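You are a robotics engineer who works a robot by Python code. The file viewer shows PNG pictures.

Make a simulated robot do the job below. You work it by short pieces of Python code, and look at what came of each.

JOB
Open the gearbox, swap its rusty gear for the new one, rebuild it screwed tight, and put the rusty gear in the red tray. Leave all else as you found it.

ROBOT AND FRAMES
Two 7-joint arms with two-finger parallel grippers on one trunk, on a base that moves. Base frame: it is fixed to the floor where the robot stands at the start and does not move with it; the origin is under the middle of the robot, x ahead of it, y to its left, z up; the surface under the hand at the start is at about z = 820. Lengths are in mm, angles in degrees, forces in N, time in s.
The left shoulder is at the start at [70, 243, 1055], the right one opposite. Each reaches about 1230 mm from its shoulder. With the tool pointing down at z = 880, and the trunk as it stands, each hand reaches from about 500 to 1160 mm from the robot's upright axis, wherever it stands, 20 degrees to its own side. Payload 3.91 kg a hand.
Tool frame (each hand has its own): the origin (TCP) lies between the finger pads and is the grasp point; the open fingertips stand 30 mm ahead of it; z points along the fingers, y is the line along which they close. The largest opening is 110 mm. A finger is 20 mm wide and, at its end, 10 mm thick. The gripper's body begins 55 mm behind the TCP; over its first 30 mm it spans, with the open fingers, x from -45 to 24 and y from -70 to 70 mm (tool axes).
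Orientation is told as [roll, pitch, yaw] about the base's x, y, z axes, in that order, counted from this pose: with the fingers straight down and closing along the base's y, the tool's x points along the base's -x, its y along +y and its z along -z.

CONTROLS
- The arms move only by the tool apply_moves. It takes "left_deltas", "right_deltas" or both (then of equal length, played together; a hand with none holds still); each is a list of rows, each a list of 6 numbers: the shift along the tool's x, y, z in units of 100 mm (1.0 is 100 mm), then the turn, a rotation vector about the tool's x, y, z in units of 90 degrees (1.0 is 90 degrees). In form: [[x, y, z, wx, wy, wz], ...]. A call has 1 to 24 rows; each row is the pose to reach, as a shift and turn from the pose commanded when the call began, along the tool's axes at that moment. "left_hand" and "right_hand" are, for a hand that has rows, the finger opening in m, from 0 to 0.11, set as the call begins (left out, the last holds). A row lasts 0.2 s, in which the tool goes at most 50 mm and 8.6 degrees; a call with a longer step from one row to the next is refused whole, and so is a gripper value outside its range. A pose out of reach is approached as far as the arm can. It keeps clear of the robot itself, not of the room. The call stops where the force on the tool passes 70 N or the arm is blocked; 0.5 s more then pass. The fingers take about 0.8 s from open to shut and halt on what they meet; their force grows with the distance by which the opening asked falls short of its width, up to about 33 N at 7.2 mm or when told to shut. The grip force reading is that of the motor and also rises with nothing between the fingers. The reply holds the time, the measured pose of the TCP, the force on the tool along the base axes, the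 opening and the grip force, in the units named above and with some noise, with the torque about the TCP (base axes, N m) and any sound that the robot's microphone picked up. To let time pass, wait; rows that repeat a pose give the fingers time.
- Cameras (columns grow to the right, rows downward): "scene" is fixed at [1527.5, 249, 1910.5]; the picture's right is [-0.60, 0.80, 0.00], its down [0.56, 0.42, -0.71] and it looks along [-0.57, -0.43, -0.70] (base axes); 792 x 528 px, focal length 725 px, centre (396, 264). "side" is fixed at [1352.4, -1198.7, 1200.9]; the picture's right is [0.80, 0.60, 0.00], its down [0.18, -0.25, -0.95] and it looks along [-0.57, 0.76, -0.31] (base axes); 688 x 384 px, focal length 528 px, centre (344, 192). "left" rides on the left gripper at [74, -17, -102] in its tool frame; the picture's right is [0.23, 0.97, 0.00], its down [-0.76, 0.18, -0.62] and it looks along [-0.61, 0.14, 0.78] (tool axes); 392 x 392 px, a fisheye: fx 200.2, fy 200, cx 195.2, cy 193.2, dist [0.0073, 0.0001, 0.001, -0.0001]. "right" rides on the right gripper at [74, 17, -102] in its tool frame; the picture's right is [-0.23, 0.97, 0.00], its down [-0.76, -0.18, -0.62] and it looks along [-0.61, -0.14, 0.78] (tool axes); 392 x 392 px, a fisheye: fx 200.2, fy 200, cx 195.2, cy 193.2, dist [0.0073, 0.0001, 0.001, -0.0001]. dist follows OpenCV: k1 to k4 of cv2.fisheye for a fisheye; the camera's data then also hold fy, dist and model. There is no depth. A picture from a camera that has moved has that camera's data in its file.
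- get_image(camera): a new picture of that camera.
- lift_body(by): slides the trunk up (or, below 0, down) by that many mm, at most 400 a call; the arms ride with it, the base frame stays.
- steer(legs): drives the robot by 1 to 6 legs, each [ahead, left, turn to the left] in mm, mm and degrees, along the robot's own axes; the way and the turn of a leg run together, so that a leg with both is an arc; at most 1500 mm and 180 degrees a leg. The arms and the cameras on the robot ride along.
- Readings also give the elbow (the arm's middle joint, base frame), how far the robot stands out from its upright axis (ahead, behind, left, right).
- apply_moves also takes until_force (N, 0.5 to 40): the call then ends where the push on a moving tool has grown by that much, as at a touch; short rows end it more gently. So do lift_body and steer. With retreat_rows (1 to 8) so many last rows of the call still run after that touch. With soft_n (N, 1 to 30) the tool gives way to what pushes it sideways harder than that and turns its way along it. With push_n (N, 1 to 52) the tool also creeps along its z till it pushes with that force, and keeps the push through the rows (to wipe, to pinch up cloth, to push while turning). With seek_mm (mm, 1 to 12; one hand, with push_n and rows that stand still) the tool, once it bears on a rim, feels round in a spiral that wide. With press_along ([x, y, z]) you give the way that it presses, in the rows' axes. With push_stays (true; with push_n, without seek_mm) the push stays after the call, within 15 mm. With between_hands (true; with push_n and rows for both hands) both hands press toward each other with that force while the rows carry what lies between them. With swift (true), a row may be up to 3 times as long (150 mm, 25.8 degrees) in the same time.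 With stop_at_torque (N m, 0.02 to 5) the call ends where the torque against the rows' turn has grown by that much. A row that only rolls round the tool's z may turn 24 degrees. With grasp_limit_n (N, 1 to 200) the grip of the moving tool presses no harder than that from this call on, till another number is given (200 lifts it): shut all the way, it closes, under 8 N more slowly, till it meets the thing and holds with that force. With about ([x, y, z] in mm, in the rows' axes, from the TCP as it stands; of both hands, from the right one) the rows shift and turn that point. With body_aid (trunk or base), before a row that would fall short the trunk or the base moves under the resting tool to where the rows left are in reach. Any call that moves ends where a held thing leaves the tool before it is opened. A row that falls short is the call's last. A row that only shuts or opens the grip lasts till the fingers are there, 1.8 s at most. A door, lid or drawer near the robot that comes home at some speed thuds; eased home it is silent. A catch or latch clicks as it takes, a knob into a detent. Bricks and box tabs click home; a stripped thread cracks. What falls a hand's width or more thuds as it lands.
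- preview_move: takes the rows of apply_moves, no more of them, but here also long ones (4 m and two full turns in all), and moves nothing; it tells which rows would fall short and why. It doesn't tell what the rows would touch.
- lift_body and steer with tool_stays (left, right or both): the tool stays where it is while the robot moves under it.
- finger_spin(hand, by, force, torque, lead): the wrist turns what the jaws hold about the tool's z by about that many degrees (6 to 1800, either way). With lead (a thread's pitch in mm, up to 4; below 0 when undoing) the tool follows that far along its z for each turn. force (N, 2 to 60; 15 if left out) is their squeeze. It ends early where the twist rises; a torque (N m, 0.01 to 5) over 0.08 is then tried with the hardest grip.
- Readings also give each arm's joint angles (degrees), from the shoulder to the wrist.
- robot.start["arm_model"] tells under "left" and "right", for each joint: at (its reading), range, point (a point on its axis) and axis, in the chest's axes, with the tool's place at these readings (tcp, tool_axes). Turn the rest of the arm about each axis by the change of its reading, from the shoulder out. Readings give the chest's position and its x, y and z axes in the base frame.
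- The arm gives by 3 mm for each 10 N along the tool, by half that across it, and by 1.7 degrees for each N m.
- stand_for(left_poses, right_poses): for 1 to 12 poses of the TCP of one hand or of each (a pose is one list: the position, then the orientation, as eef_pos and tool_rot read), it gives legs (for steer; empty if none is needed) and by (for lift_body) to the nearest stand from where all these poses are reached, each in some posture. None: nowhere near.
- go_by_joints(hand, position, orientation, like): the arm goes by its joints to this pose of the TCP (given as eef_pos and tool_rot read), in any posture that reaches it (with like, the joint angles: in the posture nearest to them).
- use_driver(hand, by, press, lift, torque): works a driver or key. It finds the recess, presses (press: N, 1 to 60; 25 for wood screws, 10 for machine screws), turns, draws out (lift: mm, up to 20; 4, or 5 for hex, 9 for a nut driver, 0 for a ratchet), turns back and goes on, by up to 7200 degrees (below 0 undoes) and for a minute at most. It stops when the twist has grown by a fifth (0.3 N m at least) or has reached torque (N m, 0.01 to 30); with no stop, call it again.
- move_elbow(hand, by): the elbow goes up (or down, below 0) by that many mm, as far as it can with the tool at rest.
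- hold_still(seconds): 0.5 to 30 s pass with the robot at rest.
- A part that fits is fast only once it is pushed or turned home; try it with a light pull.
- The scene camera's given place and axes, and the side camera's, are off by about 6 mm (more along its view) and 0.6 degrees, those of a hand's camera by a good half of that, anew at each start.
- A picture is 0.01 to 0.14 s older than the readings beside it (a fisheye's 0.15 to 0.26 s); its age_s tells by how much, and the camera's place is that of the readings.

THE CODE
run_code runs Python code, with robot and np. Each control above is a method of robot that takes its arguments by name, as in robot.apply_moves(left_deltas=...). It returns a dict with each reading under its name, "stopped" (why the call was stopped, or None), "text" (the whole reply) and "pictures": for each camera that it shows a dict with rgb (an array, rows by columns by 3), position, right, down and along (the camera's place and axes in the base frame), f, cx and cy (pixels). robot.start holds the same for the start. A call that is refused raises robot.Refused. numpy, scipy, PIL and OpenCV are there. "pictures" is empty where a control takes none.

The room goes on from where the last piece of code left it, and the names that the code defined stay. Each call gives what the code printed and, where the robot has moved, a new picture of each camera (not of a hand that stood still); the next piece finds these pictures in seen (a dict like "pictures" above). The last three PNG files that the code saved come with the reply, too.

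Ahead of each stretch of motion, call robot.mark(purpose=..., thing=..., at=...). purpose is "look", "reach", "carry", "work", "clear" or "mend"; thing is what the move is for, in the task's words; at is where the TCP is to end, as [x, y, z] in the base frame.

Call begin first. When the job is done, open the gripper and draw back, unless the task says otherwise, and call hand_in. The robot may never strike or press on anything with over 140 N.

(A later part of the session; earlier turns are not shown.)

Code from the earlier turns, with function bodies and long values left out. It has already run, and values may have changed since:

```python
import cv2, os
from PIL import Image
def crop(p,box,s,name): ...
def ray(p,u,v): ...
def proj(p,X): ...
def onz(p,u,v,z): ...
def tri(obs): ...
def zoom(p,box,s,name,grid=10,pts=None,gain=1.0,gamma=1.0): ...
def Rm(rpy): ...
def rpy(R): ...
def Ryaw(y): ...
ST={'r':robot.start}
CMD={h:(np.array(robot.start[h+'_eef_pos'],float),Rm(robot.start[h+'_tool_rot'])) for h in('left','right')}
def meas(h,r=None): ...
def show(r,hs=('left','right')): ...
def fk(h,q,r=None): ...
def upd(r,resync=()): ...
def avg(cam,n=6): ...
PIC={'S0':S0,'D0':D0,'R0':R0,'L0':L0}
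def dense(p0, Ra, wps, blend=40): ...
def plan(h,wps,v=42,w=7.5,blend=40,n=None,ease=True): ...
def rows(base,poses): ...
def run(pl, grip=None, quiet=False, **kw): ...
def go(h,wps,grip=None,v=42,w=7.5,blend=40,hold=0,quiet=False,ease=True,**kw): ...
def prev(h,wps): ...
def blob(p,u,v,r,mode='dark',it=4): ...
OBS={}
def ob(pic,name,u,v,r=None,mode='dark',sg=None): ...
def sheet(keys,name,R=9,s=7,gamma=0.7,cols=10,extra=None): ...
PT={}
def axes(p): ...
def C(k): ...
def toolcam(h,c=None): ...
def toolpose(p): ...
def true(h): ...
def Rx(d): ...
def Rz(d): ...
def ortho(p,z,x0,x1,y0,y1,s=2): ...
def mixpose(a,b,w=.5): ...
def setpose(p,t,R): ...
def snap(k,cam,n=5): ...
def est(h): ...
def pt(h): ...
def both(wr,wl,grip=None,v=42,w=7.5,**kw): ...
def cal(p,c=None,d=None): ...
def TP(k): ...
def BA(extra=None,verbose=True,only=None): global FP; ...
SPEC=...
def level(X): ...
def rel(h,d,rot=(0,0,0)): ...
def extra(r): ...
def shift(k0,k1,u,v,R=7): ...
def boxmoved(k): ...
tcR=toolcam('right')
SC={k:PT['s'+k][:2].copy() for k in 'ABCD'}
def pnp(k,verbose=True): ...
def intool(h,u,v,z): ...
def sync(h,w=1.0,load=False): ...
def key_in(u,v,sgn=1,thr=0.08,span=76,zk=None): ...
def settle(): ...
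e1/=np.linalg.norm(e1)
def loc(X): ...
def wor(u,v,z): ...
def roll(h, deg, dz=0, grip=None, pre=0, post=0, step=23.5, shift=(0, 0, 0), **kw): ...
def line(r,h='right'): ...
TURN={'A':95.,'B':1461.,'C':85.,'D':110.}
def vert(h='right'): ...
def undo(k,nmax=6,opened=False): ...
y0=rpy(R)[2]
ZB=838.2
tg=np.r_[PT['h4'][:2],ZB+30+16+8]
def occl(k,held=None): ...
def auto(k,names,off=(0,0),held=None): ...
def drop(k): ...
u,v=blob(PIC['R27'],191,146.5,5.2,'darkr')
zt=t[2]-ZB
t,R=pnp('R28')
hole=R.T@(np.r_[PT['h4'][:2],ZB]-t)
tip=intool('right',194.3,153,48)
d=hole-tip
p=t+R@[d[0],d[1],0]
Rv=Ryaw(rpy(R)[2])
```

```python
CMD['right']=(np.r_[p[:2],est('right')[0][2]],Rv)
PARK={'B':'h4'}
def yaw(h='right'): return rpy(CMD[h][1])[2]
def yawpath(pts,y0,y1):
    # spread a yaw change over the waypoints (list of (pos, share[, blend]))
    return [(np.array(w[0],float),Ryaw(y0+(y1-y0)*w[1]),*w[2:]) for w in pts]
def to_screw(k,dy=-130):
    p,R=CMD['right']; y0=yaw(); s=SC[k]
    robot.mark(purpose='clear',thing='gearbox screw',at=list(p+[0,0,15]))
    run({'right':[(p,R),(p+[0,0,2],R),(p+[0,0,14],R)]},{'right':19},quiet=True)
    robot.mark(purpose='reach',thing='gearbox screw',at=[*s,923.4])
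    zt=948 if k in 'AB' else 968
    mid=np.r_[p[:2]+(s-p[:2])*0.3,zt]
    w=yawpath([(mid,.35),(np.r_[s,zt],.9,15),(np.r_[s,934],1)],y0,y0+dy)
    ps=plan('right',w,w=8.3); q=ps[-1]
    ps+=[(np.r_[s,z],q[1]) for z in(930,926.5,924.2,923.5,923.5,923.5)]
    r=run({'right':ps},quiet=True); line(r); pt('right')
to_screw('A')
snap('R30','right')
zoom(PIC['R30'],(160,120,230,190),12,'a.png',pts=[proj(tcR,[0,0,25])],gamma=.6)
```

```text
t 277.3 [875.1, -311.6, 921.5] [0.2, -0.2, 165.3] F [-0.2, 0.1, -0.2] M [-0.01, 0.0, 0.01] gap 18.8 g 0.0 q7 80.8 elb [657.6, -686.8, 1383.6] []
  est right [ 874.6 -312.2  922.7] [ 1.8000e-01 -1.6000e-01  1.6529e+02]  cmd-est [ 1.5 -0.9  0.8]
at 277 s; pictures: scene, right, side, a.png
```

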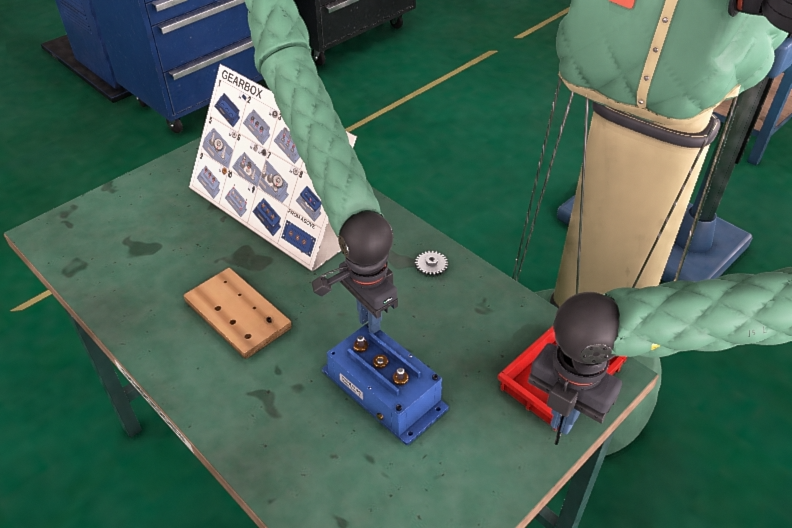

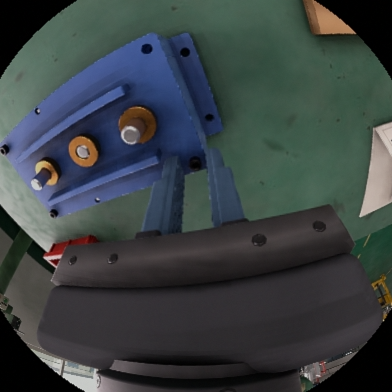

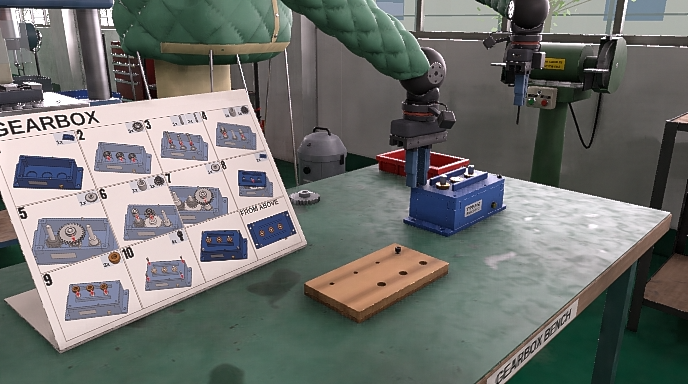

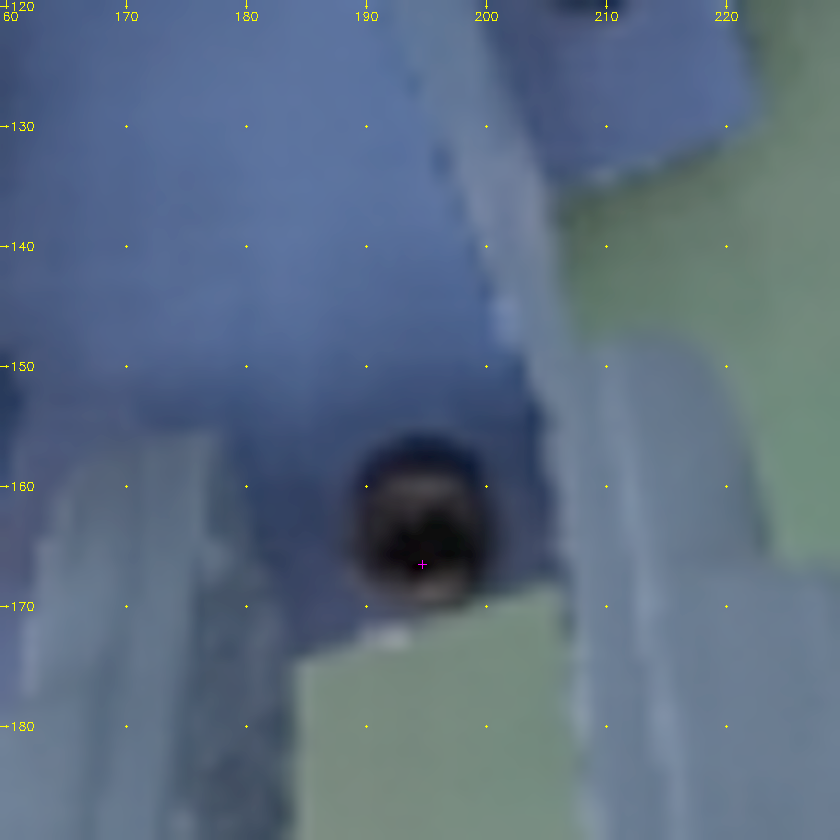

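```python
def zgrip(k): return max(923.2,922.4+TURN[k]/360)
def undo(k,d0,nmax=8):
    robot.mark(purpose='work',thing='gearbox screw',at=[*SC[k],930])
    for i in range(nmax):
        q7=ST['r']['right_joint angles'][6]
        if i==0:
            r=roll('right',0,shift=d0,grip=16)
        else:
            sync('right',.3,load=True)
            p,R=CMD['right']; d=R.T@(np.r_[SC[k],zgrip(k)]-p)
            r=roll('right',158-q7,shift=d,grip=16,pre=1)
        q7=ST['r']['right_joint angles'][6]; deg=-(q7+158)
        r=roll('right',deg,dz=deg/360,grip=5,pre=2); TURN[k]-=deg; f0=r['right_wrist_force'][2]
        print(round(TURN[k]),end='');line(r)
        if r['stopped']: return False
        if TURN[k]>1680:
            r=roll('right',0,dz=-2.2,post=1); line(r)
            if r['right_wrist_force'][2]>-2.5:
                r=roll('right',0,dz=-2.0,post=1); line(r)
                if r['right_wrist_force'][2]>-2.5: return True
        if r['right_elbow'][2]<1245: print('elbow low'); return False
    return False
CMD['right']=est('right')
d=intool('right',194.9,164.3,24.3); d[2]=CMD['right'][0][2]-923.2; d[:2]=0.5*(d[:2]+(CMD['right'][1].T@(np.r_[SC['A'],923]-CMD['right'][0]))[:2]); print(d)
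ok=undo('A',d); print(ok)
snap('R31','right')
zoom(PIC['R31'],(160,120,230,190),12,'a.png',pts=[proj(tcR,[0,0,25])],gamma=.6)
```

```text
[ 1.90626079  0.58445333 -0.54493483]
333  t 281.4 [874.3, -314.4, 923.7] [0.0, 0.1, 43.7] F [-5.0, -1.5, 0.8] M [0.03, 0.18, -0.04] gap 9.2 g 21.2 q7 -157.4 elb [657.7, -678.7, 1398.8] []
648  t 289.9 [876.5, -312.9, 924.4] [-0.1, 0.3, 42.9] F [-6.4, -0.7, 0.5] M [-0.05, 0.14, -0.06] gap 8.8 g 16.4 q7 -156.7 elb [662.3, -675.7, 1398.9] []
961  t 297.9 [875.9, -313.3, 924.1] [0.3, 0.4, 41.9] F [-5.4, 0.0, 2.1] M [-0.01, 0.2, 0.01] gap 8.5 g 22.0 q7 -156.5 elb [654.8, -688.2, 1378.8] []
1275  t 306.8 [874.8, -313.3, 925.4] [0.2, 0.3, 40.6] F [-3.1, 2.6, 0.0] M [0.09, 0.07, 0.0] gap 8.9 g 21.3 q7 -155.3 elb [646.9, -694.7, 1362.8] []
1587  t 315.1 [875.6, -313.5, 927.6] [0.3, 0.1, 39.2] F [-3.7, 2.0, -0.5] M [0.05, 0.09, 0.01] gap 8.7 g 17.6 q7 -154.5 elb [641.2, -705.5, 1342.0] []
1899  t 322.9 [877.5, -313.3, 928.2] [0.2, -0.1, 39.1] F [-0.9, 0.5, -0.5] M [0.01, 0.01, 0.0] gap 8.7 g 18.5 q7 -154.3 elb [640.4, -706.2, 1344.4] []
  t 323.4 [877.4, -313.6, 930.7] [0.1, -0.1, 38.9] F [-0.4, 0.6, 0.1] M [-0.02, -0.05, -0.01] gap 8.7 g 18.3 q7 -154.1 elb [637.2, -705.5, 1347.1] []
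  t 323.8 [876.6, -312.4, 930.9] [0.1, -0.1, 38.9] F [0.2, 0.2, 0.3] M [0.0, -0.02, 0.01] gap 8.7 g 18.8 q7 -154.0 elb [638.2, -707.5, 1344.5] []
True
at 324 s; pictures: scene, right, side, a.png
```

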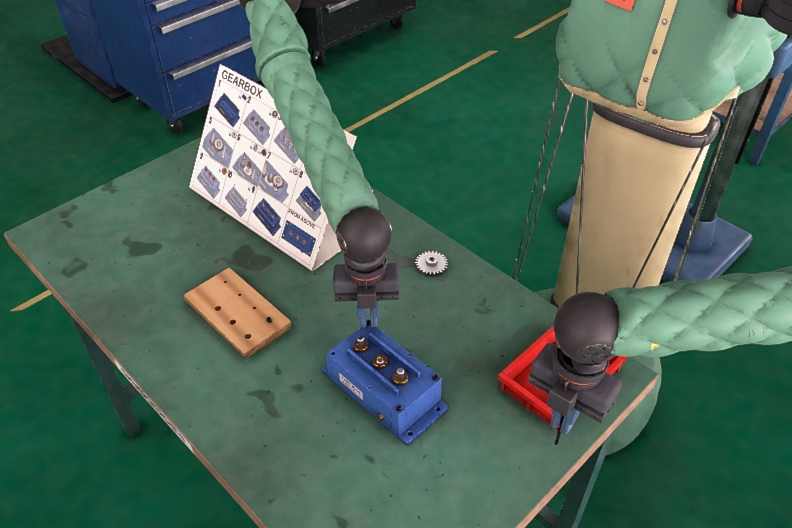

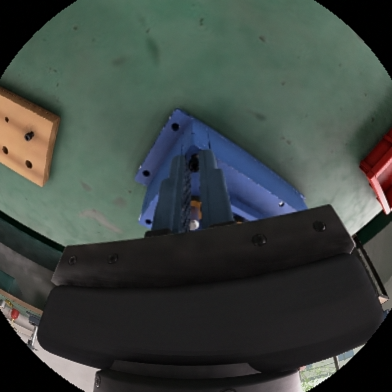

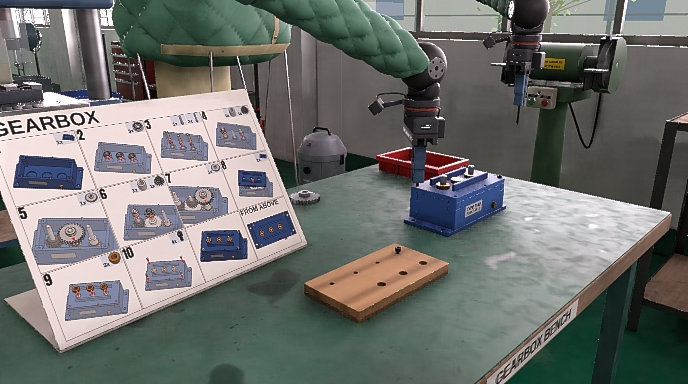

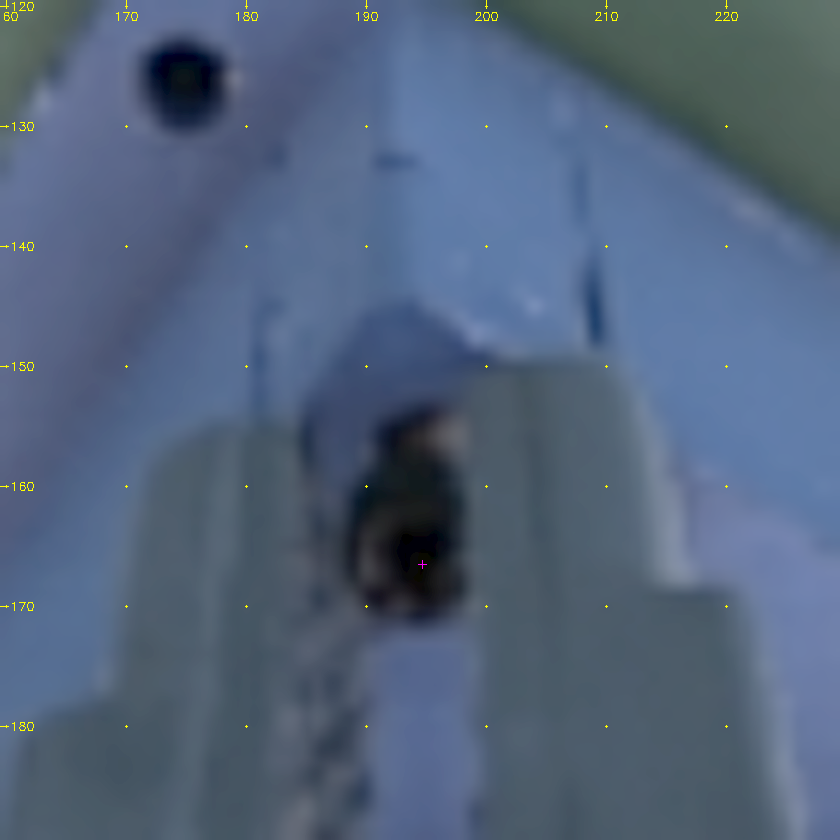

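```python
def to_block(hn,y1=-64.5,zmid=960):
    p,R=CMD['right']; y0=yaw(); tg=np.r_[PT[hn][:2],ZB+47.5+7]
    robot.mark(purpose='carry',thing='gearbox screw',at=list(np.r_[tg[:2],873]))
    dirn=(tg[:2]-p[:2]); L=np.linalg.norm(dirn)
    w=[(p+[0,0,22],R,5)]+yawpath([(np.r_[p[:2]+dirn*0.12,zmid],.12),(np.r_[p[:2]+dirn*(1-90/L),zmid],.75),(tg+[0,0,20],.97,15),(tg,1)],y0,y1)
    ps=plan('right',w,w=8.3); ps=ps[:-1]+[(tg+[0,0,3],ps[-1][1]),ps[-1]]
    r=run({'right':ps},quiet=True); r=settle(); line(r); pt('right')
sync('right',.4)
to_block('h3')
snap('R32','right')
def view(k,pts=(),box=(160,120,230,190),s=12,name='a.png',gamma=.6): zoom(PIC[k],box,s,name,pts=list(pts),gamma=gamma)
print(auto('R32',['h3','H2','H3','H1','sp1','sp2'],held=(4,24,48)))
t,R=pnp('R32');print(t,rpy(R))
view('R32',[proj(tcR,[0,0,25]),proj(tcR,[0,0,47.5]),proj(C('R32'),PT['h3'])])
```

```text
t 328.5 [941.4, -554.1, 892.5] [0.0, -0.2, -64.6] F [-0.6, 0.5, -0.1] M [0.02, 0.01, 0.0] gap 8.7 g 18.0 q7 -77.5 elb [558.5, -790.5, 1327.4] []
  est right [ 942.2 -553.8  892.7] [-3.000e-02 -1.900e-01 -6.455e+01]  cmd-est [-1.   0.1  0. ]
[('R32', 'H2'), ('R32', 'H3')]
  pnp R32 [-0.6  -0.29 -0.07 -0.01  0.02 -0.02] {} 2
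[ 941.56320316 -554.12326706  892.6073199 ] [-4.69263611e-02 -1.89768555e-01 -6.45661747e+01]
at 329 s; pictures: scene, right, side, a.png
```

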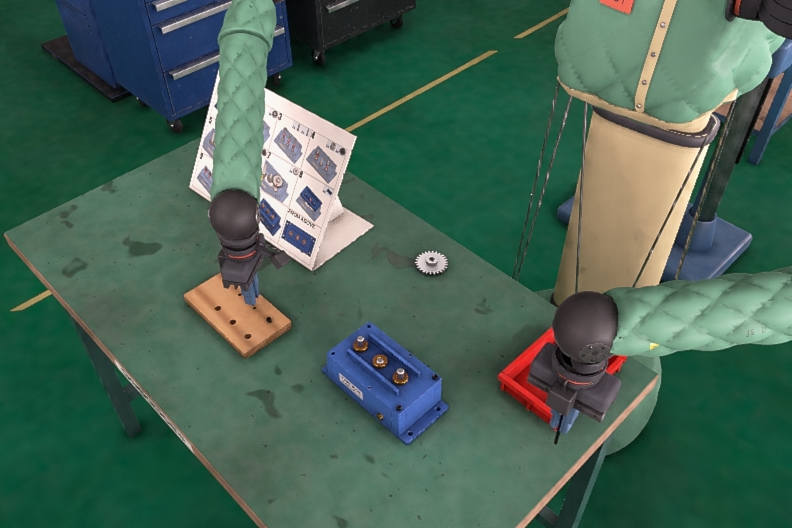

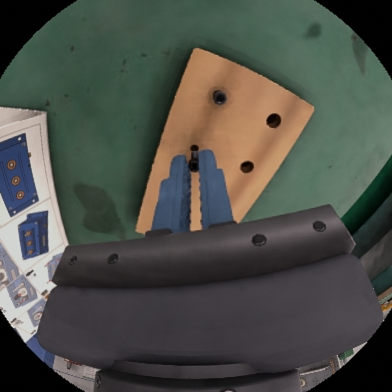

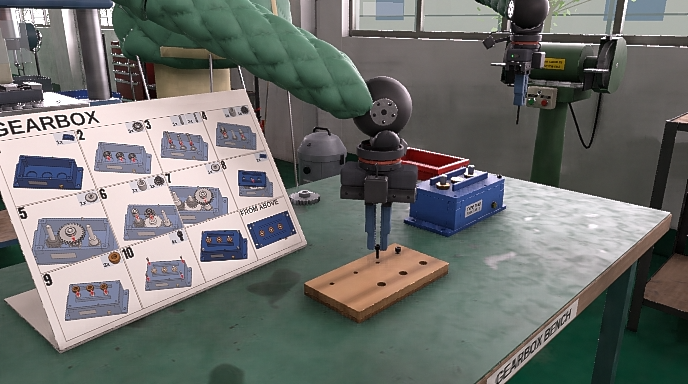

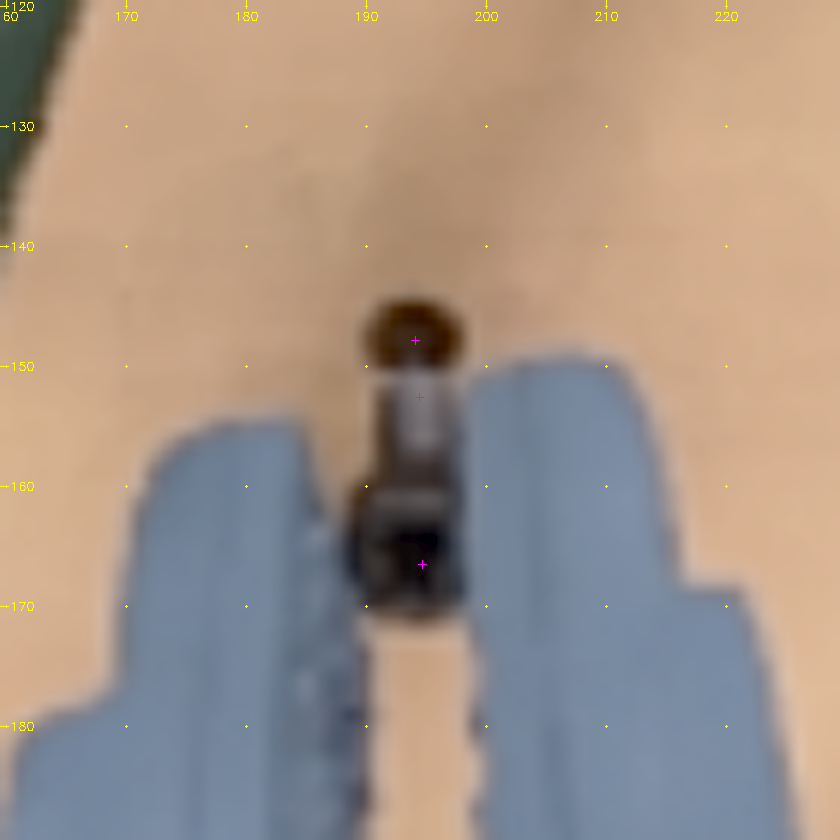

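```python
def into_block(k,hn,tipuv=(194.4,152.8),ztip=47.5):
    t,R=TP(k); hole=R.T@(np.r_[PT[hn][:2],ZB]-t); tip=intool('right',*tipuv,ztip); d=hole-tip; print('d',d.round(2))
    CMD['right']=(t,R); p=t+R@[d[0],d[1],0]; Rv=Ryaw(rpy(R)[2])
    ps=[(np.r_[p[:2],z],Rv) for z in (t[2]-2.5,t[2]-4.5,*np.arange(t[2]-7,871,-2.5))]
    r=run({'right':ps},until_force=2.5,quiet=True); line(r)
    CMD['right']=(np.r_[p[:2],est('right')[0][2]],Rv); sync('right',.4)
    return r['right_eef_pos'][2]<878
ok=into_block('R32','h3'); PARK['A']='h3'
def to_screw(k,dy=-130,z=923.5):
    p,R=CMD['right']; y0=yaw(); s=SC[k]
    robot.mark(purpose='clear',thing='gearbox screw',at=list(p+[0,0,15]))
    run({'right':[(p,R),(p+[0,0,2],R),(p+[0,0,14],R)]},{'right':19},quiet=True)
    robot.mark(purpose='reach',thing='gearbox screw',at=[*s,z])
    zt=968
    mid=np.r_[p[:2]+(s-p[:2])*0.25,zt]
    w=yawpath([(mid,.35),(np.r_[s,zt],.88,15),(np.r_[s,936],1)],y0,y0+dy)
    ps=plan('right',w,w=8.3); q=ps[-1]
    ps+=[(np.r_[s,zz],q[1]) for zz in(931,927,924.5,z)]
    r=run({'right':ps},quiet=True); r=settle(); line(r); pt('right')
if ok:
    to_screw('C',-150)
    snap('R33','right'); view('R33',[proj(tcR,[0,0,24.5])])
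```

```text
d [ 0.87 -0.04  6.91]
  t 330.4 [940.1, -554.2, 873.5] [0.0, -0.2, -64.6] F [-0.5, -0.5, -0.5] M [-0.03, -0.01, 0.02] gap 8.7 g 18.1 q7 -77.7 elb [561.2, -786.7, 1315.3] []
  t 338.1 [987.4, -162.8, 924.1] [0.0, -0.2, 145.6] F [-0.6, -0.8, 0.7] M [-0.05, 0.02, 0.0] gap 18.5 g 0.1 q7 94.2 elb [705.3, -554.8, 1288.7] []
  est right [ 987.1 -162.4  924.6] [ 3.000e-02 -2.000e-01  1.456e+02]  cmd-est [-0.9  0.6 -1.1]
at 338 s; pictures: scene, right, side, a.png
```

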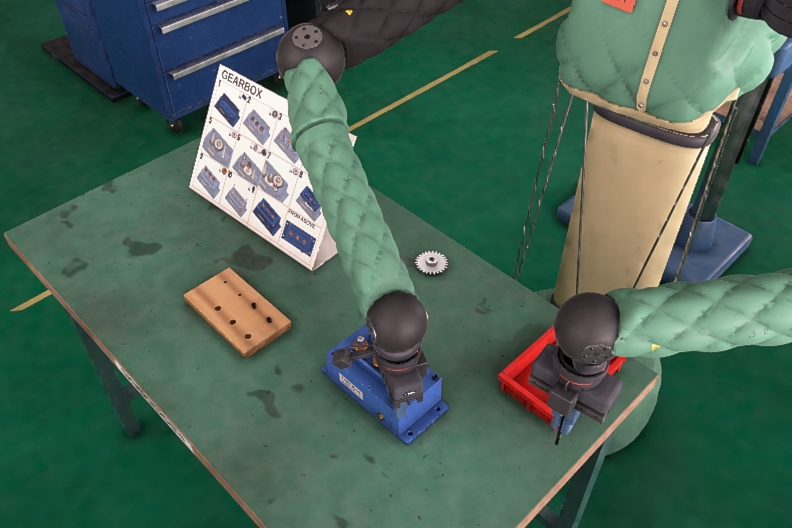

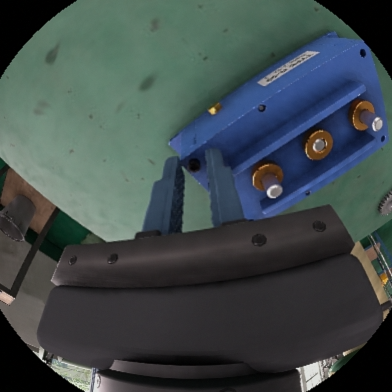

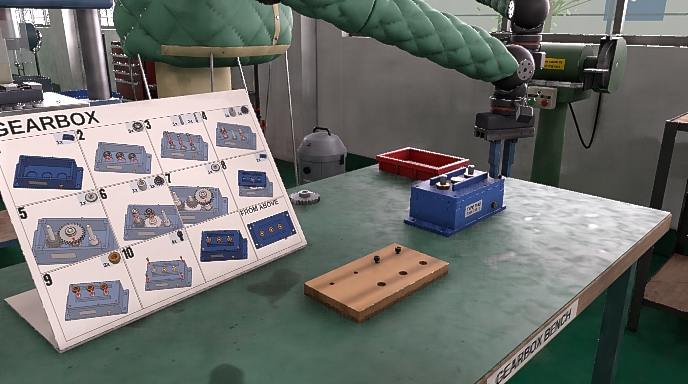

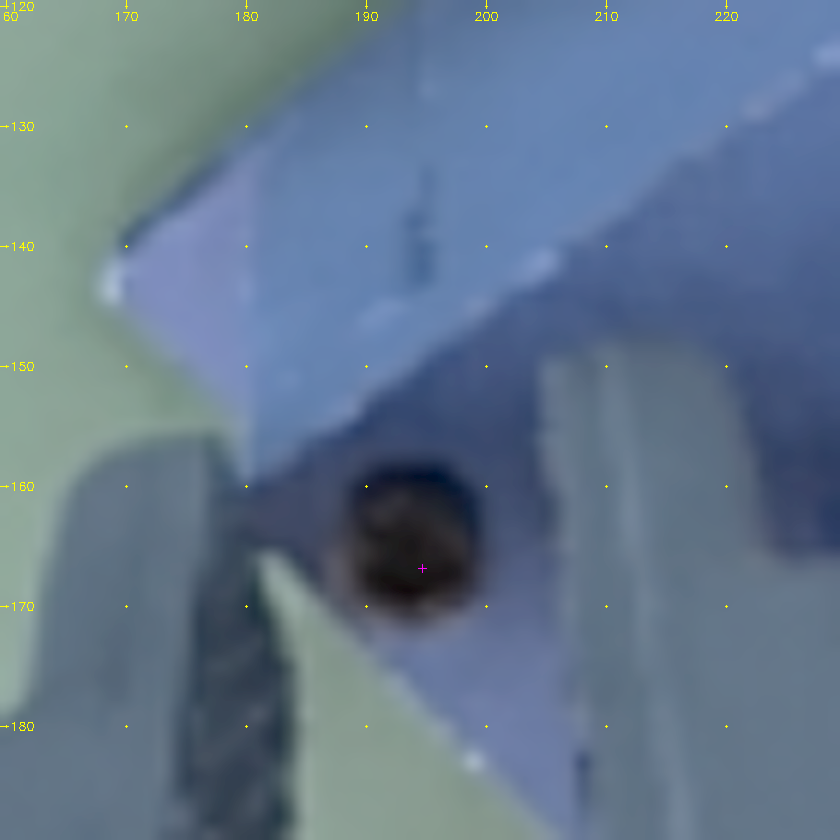

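```python
robot.mark(purpose='work',thing='gearbox screw',at=[*SC['C'],930])
e0=est('right')
r=upd(robot.move_elbow(hand='right',by=140)); line(r)
CMD['right']=mixpose(e0,est('right'),.5)
d=CMD['right'][1].T@(np.r_[SC['C'],923.2]-CMD['right'][0]); print(d)
ok=undo('C',d); print(ok)
if ok:
    sync('right',.4)
    to_block('h2',zmid=985)
    snap('R34','right'); print(auto('R34',['H2','H3','H1'],held=(4,24,48)))
    t,R=pnp('R34');print(t,rpy(R))
    view('R34',[proj(tcR,[0,0,25]),proj(tcR,[0,0,47.5]),proj(C('R34'),PT['h2'])])
```

```text
t 339.6 [986.3, -162.1, 924.9] [0.0, -0.2, 145.5] F [-0.3, -0.5, 0.4] M [-0.01, 0.01, 0.01] gap 18.5 g 0.0 q7 91.8 elb [734.9, -470.7, 1441.5] []
[-0.55749718 -0.19227727  1.92098651]
336  t 344.1 [984.9, -162.2, 922.8] [0.3, 0.2, 35.9] F [-2.9, -1.0, 2.3] M [0.01, 0.07, 0.0] gap 8.4 g 22.8 q7 -155.8 elb [726.7, -531.1, 1360.8] []
651  t 351.8 [986.7, -161.3, 923.4] [0.0, -0.1, 38.1] F [1.8, 1.7, -0.4] M [0.04, -0.03, -0.01] gap 8.8 g 22.6 q7 -157.2 elb [720.0, -531.2, 1352.9] []
966  t 359.6 [984.8, -163.0, 925.9] [0.1, 0.2, 38.2] F [-2.6, -1.7, 1.2] M [-0.03, 0.07, -0.03] gap 8.7 g 21.3 q7 -157.7 elb [720.4, -530.7, 1351.9] []
1282  t 367.4 [988.0, -161.1, 925.7] [0.4, 0.0, 37.9] F [-4.2, -0.6, 0.4] M [0.0, 0.11, -0.02] gap 8.8 g 20.2 q7 -157.5 elb [720.4, -534.6, 1352.3] []
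1598  t 375.7 [986.1, -161.5, 926.3] [0.2, 0.0, 38.7] F [-1.1, 2.9, -0.5] M [0.02, 0.0, 0.04] gap 9.0 g 20.1 q7 -158.3 elb [719.5, -533.0, 1348.0] []
1914  t 383.7 [986.5, -162.0, 927.1] [0.2, -0.2, 38.6] F [-3.4, -0.1, 1.6] M [-0.01, 0.12, 0.02] gap 8.8 g 21.0 q7 -158.0 elb [720.3, -534.4, 1350.0] []
  t 384.3 [987.6, -163.3, 930.1] [0.1, -0.1, 38.4] F [0.3, -0.9, 0.3] M [-0.01, 0.02, -0.01] gap 8.8 g 21.0 q7 -157.7 elb [719.7, -538.5, 1353.9] []
  t 384.9 [985.4, -163.2, 932.6] [0.2, -0.2, 38.3] F [-0.1, 0.3, 0.1] M [0.01, 0.0, 0.01] gap 8.8 g 21.0 q7 -157.4 elb [719.8, -539.4, 1352.7] []
True
  t 389.7 [933.8, -603.8, 893.5] [-0.1, -0.1, -64.3] F [0.2, -0.2, -0.3] M [-0.03, -0.01, -0.02] gap 8.8 g 20.9 q7 -81.7 elb [555.9, -800.6, 1367.3] []
  est right [ 933.8 -603.9  893.3] [-4.000e-02 -6.000e-02 -6.437e+01]  cmd-est [-0.2  0.7 -0.6]
[('R34', 'H2'), ('R34', 'H3'), ('R34', 'H1')]
  pnp R34 [-0.04  0.49 -0.77  0.03  0.02 -0.02] {} 3
[ 933.7666669  -603.37049651  892.53901744] [-4.41592662e-02 -2.79377045e-02 -6.43845557e+01]
at 390 s; pictures: scene, right, side, a.png
```

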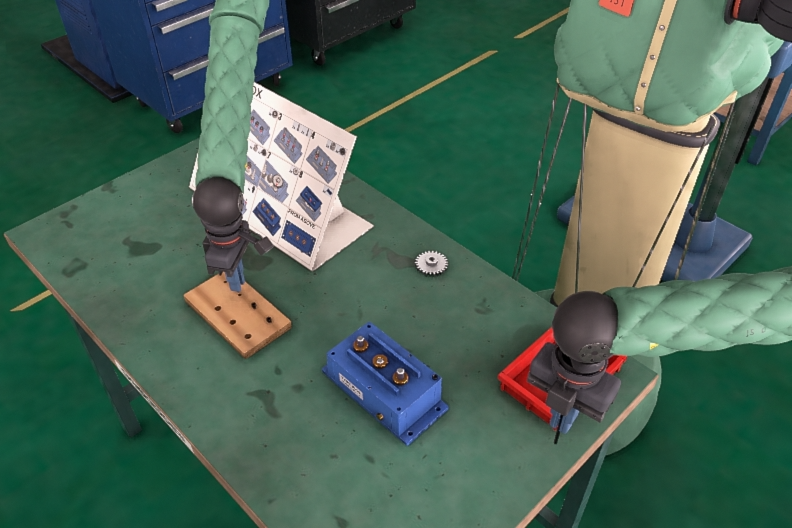

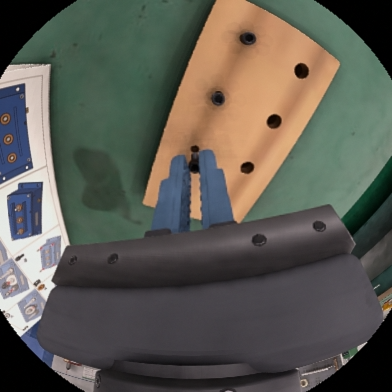

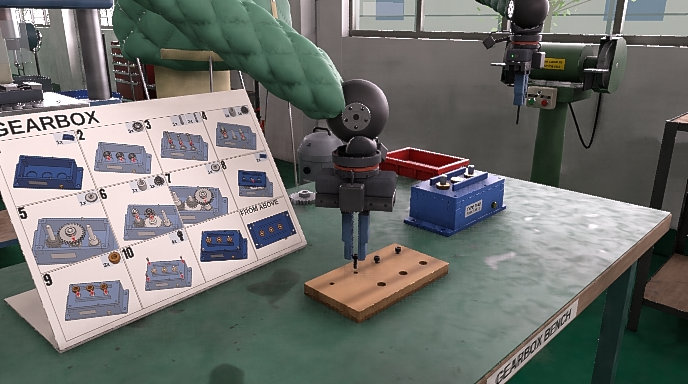

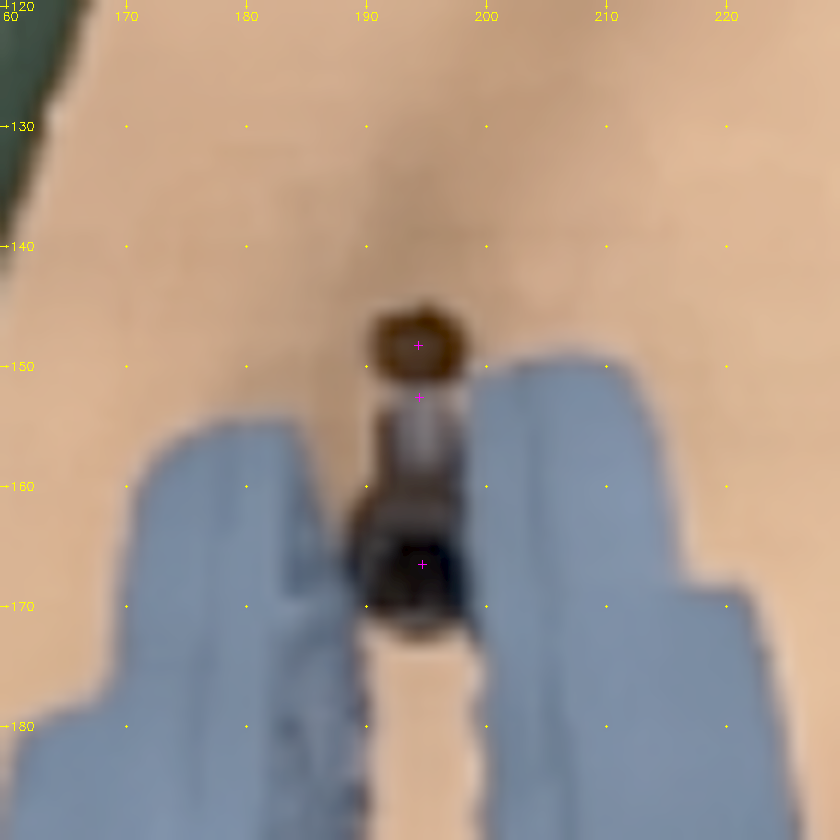

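```python
ok=into_block('R34','h2',(194.5,154.0),46.7); PARK['C']='h2'
if ok:
    to_screw('D',-150)
    snap('R35','right'); view('R35',[proj(tcR,[0,0,24.5])])
```

```text
d [1.14 0.16 7.64]
  t 391.8 [932.5, -601.0, 873.1] [-0.1, -0.1, -64.3] F [0.6, 0.3, -0.2] M [0.02, -0.02, -0.01] gap 8.8 g 21.0 q7 -81.6 elb [560.0, -797.7, 1354.6] []
  t 399.1 [899.6, -148.7, 924.0] [-0.1, -0.1, 145.6] F [0.8, 0.5, 0.4] M [0.0, -0.02, -0.01] gap 19.1 g 0.0 q7 106.7 elb [716.3, -556.5, 1362.1] []
  est right [ 900.  -148.1  923.6] [-1.8000e-01 -1.3000e-01  1.4556e+02]  cmd-est [-1.  -1.6 -0.1]
at 399 s; pictures: scene, right, side, a.png
```

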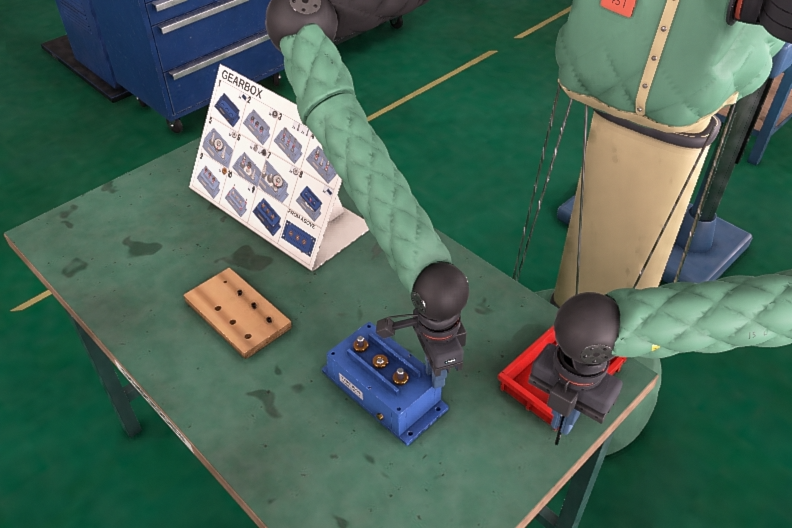

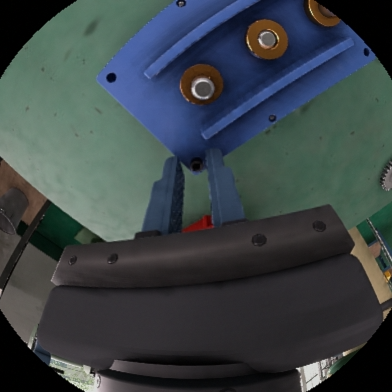

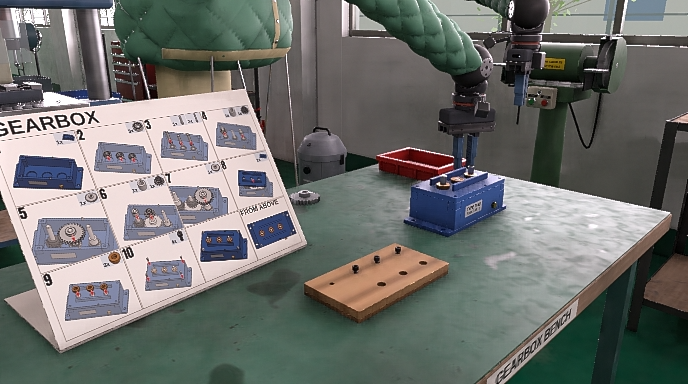

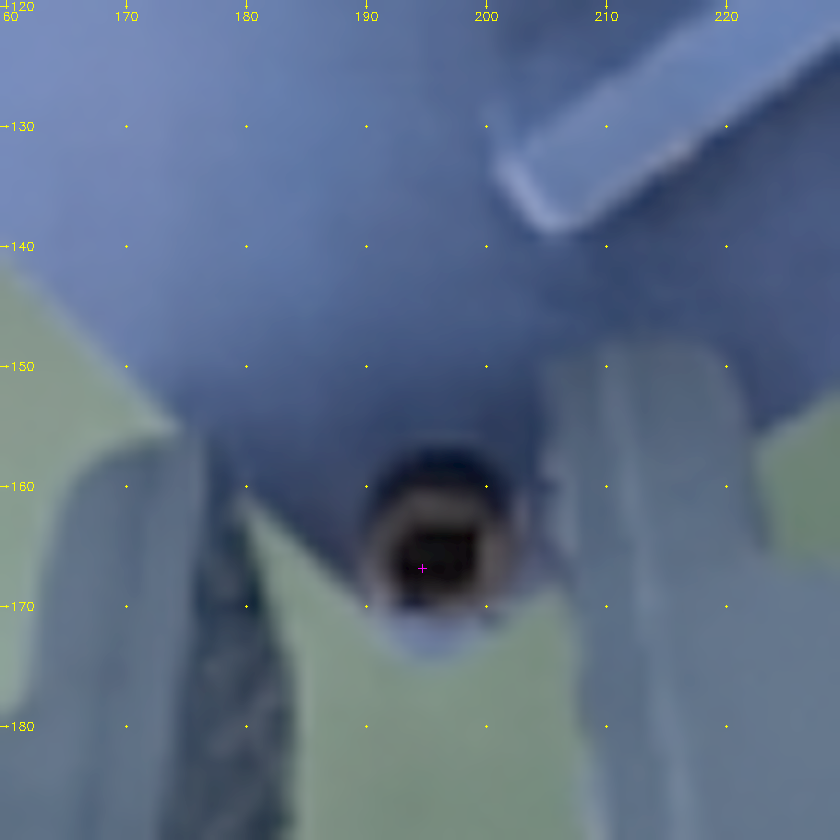

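```python
CMD['right']=est('right')
d=CMD['right'][1].T@(np.r_[SC['D'],923.2]-CMD['right'][0]); d2=intool('right',196,165.5,25.2); print(d,d2); d[:2]=(d[:2]+d2[:2])/2
ok=undo('D',d); print(ok)
if ok:
    sync('right',.4)
    to_block('h1',zmid=985)
    snap('R36','right'); print(auto('R36',['H2','H3','H1'],held=(4,24,48)))
    t,R=pnp('R36');print(t,rpy(R))
    view('R36',[proj(tcR,[0,0,25]),proj(tcR,[0,0,47.5]),proj(C('R36'),PT['h1'])])
```

```text
[0.12970281 1.90396161 0.43743123] [ 0.48328903  1.13420194 25.2       ]
374  t 403.8 [897.8, -151.7, 923.2] [-0.2, 0.1, 50.1] F [-5.0, -3.6, -0.4] M [-0.07, 0.16, 0.0] gap 8.5 g 15.3 q7 -157.7 elb [718.2, -546.9, 1376.4] []
691  t 412.5 [898.8, -150.7, 923.8] [0.0, -0.1, 50.5] F [-2.3, 0.4, -0.9] M [-0.07, 0.03, 0.02] gap 8.6 g 21.1 q7 -158.2 elb [717.7, -551.1, 1374.7] []
1007  t 420.5 [900.0, -150.2, 925.2] [0.3, 0.1, 50.3] F [-3.2, 2.0, 1.4] M [0.02, 0.11, 0.03] gap 8.7 g 20.8 q7 -158.3 elb [718.1, -550.0, 1375.4] []
1323  t 428.9 [898.6, -150.1, 926.3] [0.3, -0.4, 50.5] F [-1.5, 4.2, -1.0] M [0.1, -0.01, 0.01] gap 9.0 g 20.9 q7 -158.2 elb [717.3, -553.4, 1378.1] []
1639  t 436.8 [898.9, -150.1, 926.2] [0.2, 0.1, 50.3] F [-2.3, 0.4, 1.0] M [-0.01, 0.04, 0.0] gap 9.3 g 21.1 q7 -158.2 elb [719.0, -547.0, 1378.6] []
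1956  t 444.7 [899.5, -149.8, 927.5] [0.2, 0.0, 50.6] F [0.8, -1.0, 1.2] M [-0.01, -0.01, 0.0] gap 8.9 g 16.1 q7 -158.5 elb [715.4, -550.3, 1373.0] []
  t 445.2 [898.6, -149.7, 929.3] [0.2, 0.0, 50.3] F [-0.3, -0.5, -0.6] M [-0.02, 0.01, 0.05] gap 8.9 g 16.0 q7 -158.2 elb [713.9, -553.9, 1376.2] []
  t 446.0 [899.8, -150.2, 931.4] [0.2, 0.0, 50.3] F [0.5, -0.5, 0.8] M [0.0, 0.0, 0.01] gap 8.9 g 16.4 q7 -158.2 elb [719.2, -550.9, 1381.2] []
True
  t 450.8 [927.0, -652.9, 894.5] [0.1, -0.1, -64.5] F [-0.9, 0.2, 0.3] M [0.03, -0.02, -0.01] gap 8.9 g 16.1 q7 -86.4 elb [531.0, -820.7, 1366.8] []
  est right [ 926.4 -652.6  894.6] [ 3.000e-02 -6.000e-02 -6.449e+01]  cmd-est [-0.4  0.1 -1.9]
[('R36', 'H2'), ('R36', 'H1')]
  pnp R36 [-0.61 -0.05 -0.47 -0.02  0.03  0.02] {} 2
[ 925.81447901 -652.68929637  894.10651699] [-9.34227815e-03 -6.65004002e-02 -6.44710836e+01]
at 451 s; pictures: scene, right, side, a.png
```

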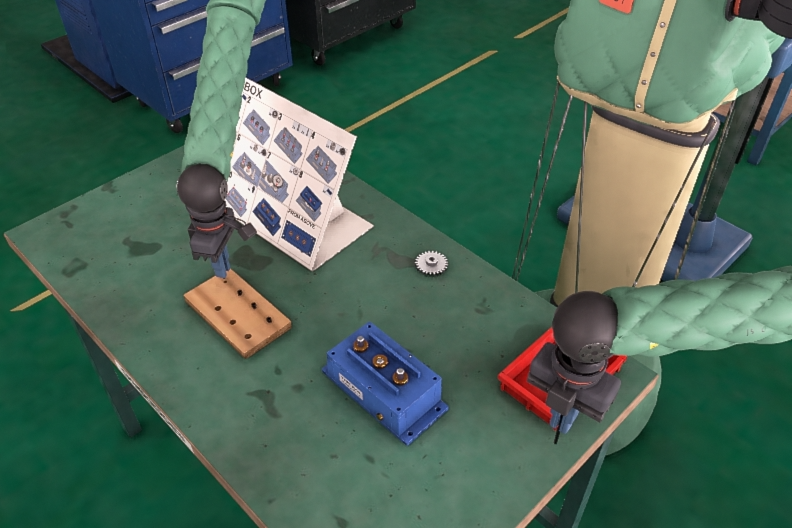

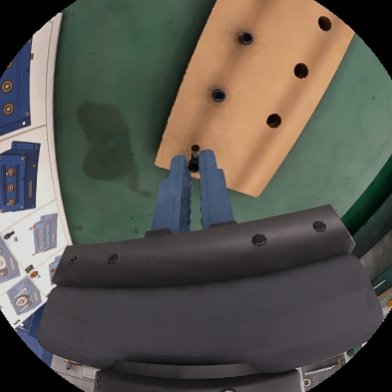

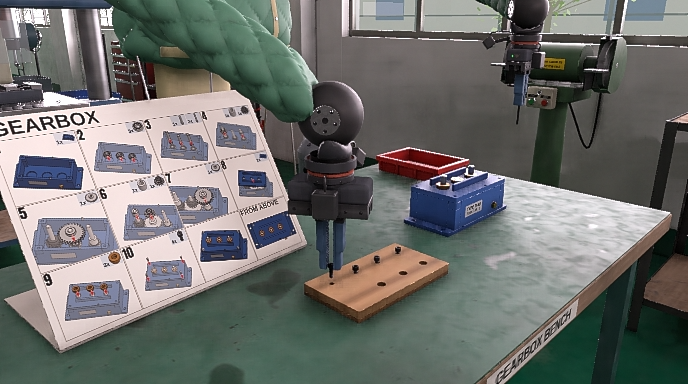

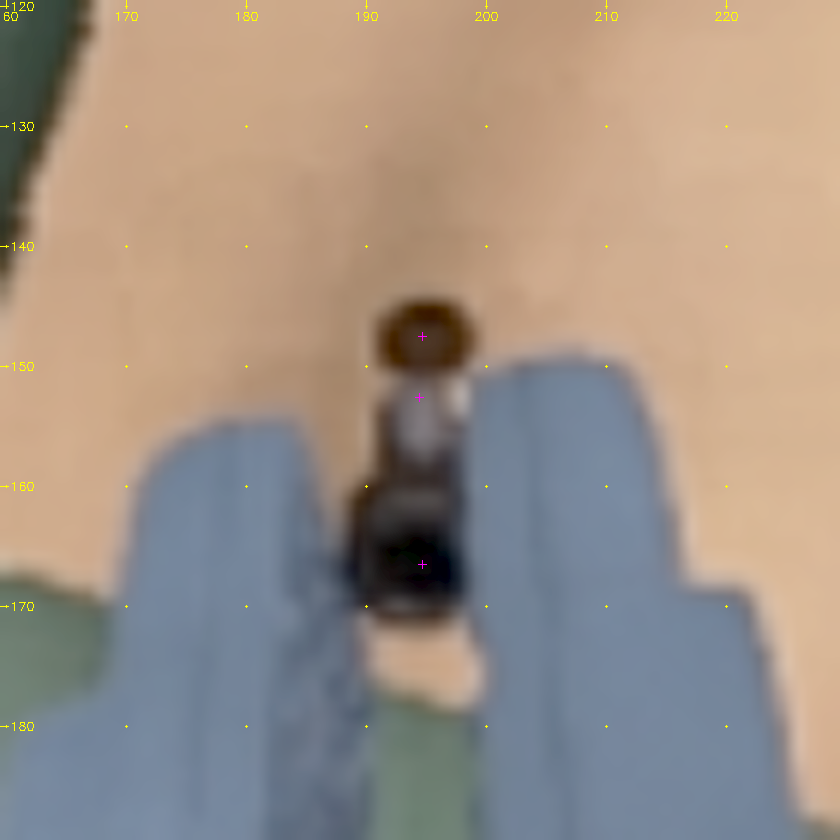

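```python
ok=into_block('R36','h1',(194.5,153.0),47.2); PARK['D']='h1'
def orth(k,c,z,half=25,s=10,ex=None):
    ex=e1 if ex is None else ex; ey=np.array([ex[1],-ex[0]])
    a=np.arange(-half,half,1/s) if np.isscalar(half) else np.arange(-half[0],half[0],1/s); b=a if np.isscalar(half) else np.arange(-half[1],half[1],1/s)
    U,V=np.meshgrid(a,b); W=np.asarray(c)[:2]+U[...,None]*ex+V[...,None]*ey
    uv=proj(C(k),np.c_[W.reshape(-1,2),np.full(U.size,z)]).reshape(*U.shape,2).astype(np.float32)
    im=np.ascontiguousarray(cv2.remap(PIC[k]['rgb'],uv[...,0],uv[...,1],cv2.INTER_CUBIC))
    st=5 if s>=8 else 10
    for x in np.arange(np.ceil(a[0]/st)*st,a[-1],st):
        for y in np.arange(np.ceil(b[0]/st)*st,b[-1],st):
            cv2.circle(im,(int(round((x-a[0])*s)),int(round((y-b[0])*s))),2 if (x==0 or y==0) else 1,(255,255,0),-1)
    return im
def save(ims,name,gamma=1,v=False):
    im=np.vstack(ims) if v else np.hstack(ims); Image.fromarray((255*(im/255.)**gamma).astype(np.uint8)).save(name)
for k in('R35','R33','R30'):
    print(auto(k,['b2','fB','fA','sp3','sp4','sp5'])); pnp(k)
save([orth('R34',PT['H2'],ZB,20),orth('R34',PT['H3'],ZB,20),orth('R11',PT['h3'],ZB,20)],'a.png')
save([orth('R35',PT['b3'],900,20),orth('R35',PT['b2'],900,20),orth('R33',PT['b2'],900,20)],'b.png',.7)
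zoom(PIC['R33'],(240,85,392,215),8,'c.png',gamma=.7)
```

```text
d [0.35 0.29 8.71]
  t 453.4 [926.1, -651.7, 873.1] [0.1, -0.1, -64.5] F [0.5, 0.0, 0.4] M [0.0, 0.03, 0.02] gap 8.9 g 16.3 q7 -86.5 elb [539.9, -814.5, 1353.2] ["stopped in row 9 (right hand): the force on the tool changed by as much as was asked; the commanded pose now lies on the row's line, as far along as the tool got"]
[('R35', 'b2')]
  pnp R35 [-0.03 -0.1   0.04 -0.   -0.   -0.  ] {} 1
[('R33', 'b2'), ('R33', 'fA'), ('R33', 'sp3'), ('R33', 'sp4'), ('R33', 'sp5')]
  pnp R33 [-0.33 -0.67  0.17 -0.09 -0.02 -0.03] {'fA': [-0.0, -3.9]} 5
[('R30', 'b2'), ('R30', 'fB'), ('R30', 'fA'), ('R30', 'sp3'), ('R30', 'sp4')]
  pnp R30 [ 0.76  0.17  0.61  0.03 -0.07  0.06] {} 5
at 453 s; pictures: scene, right, side, a.png, b.png, c.png
```

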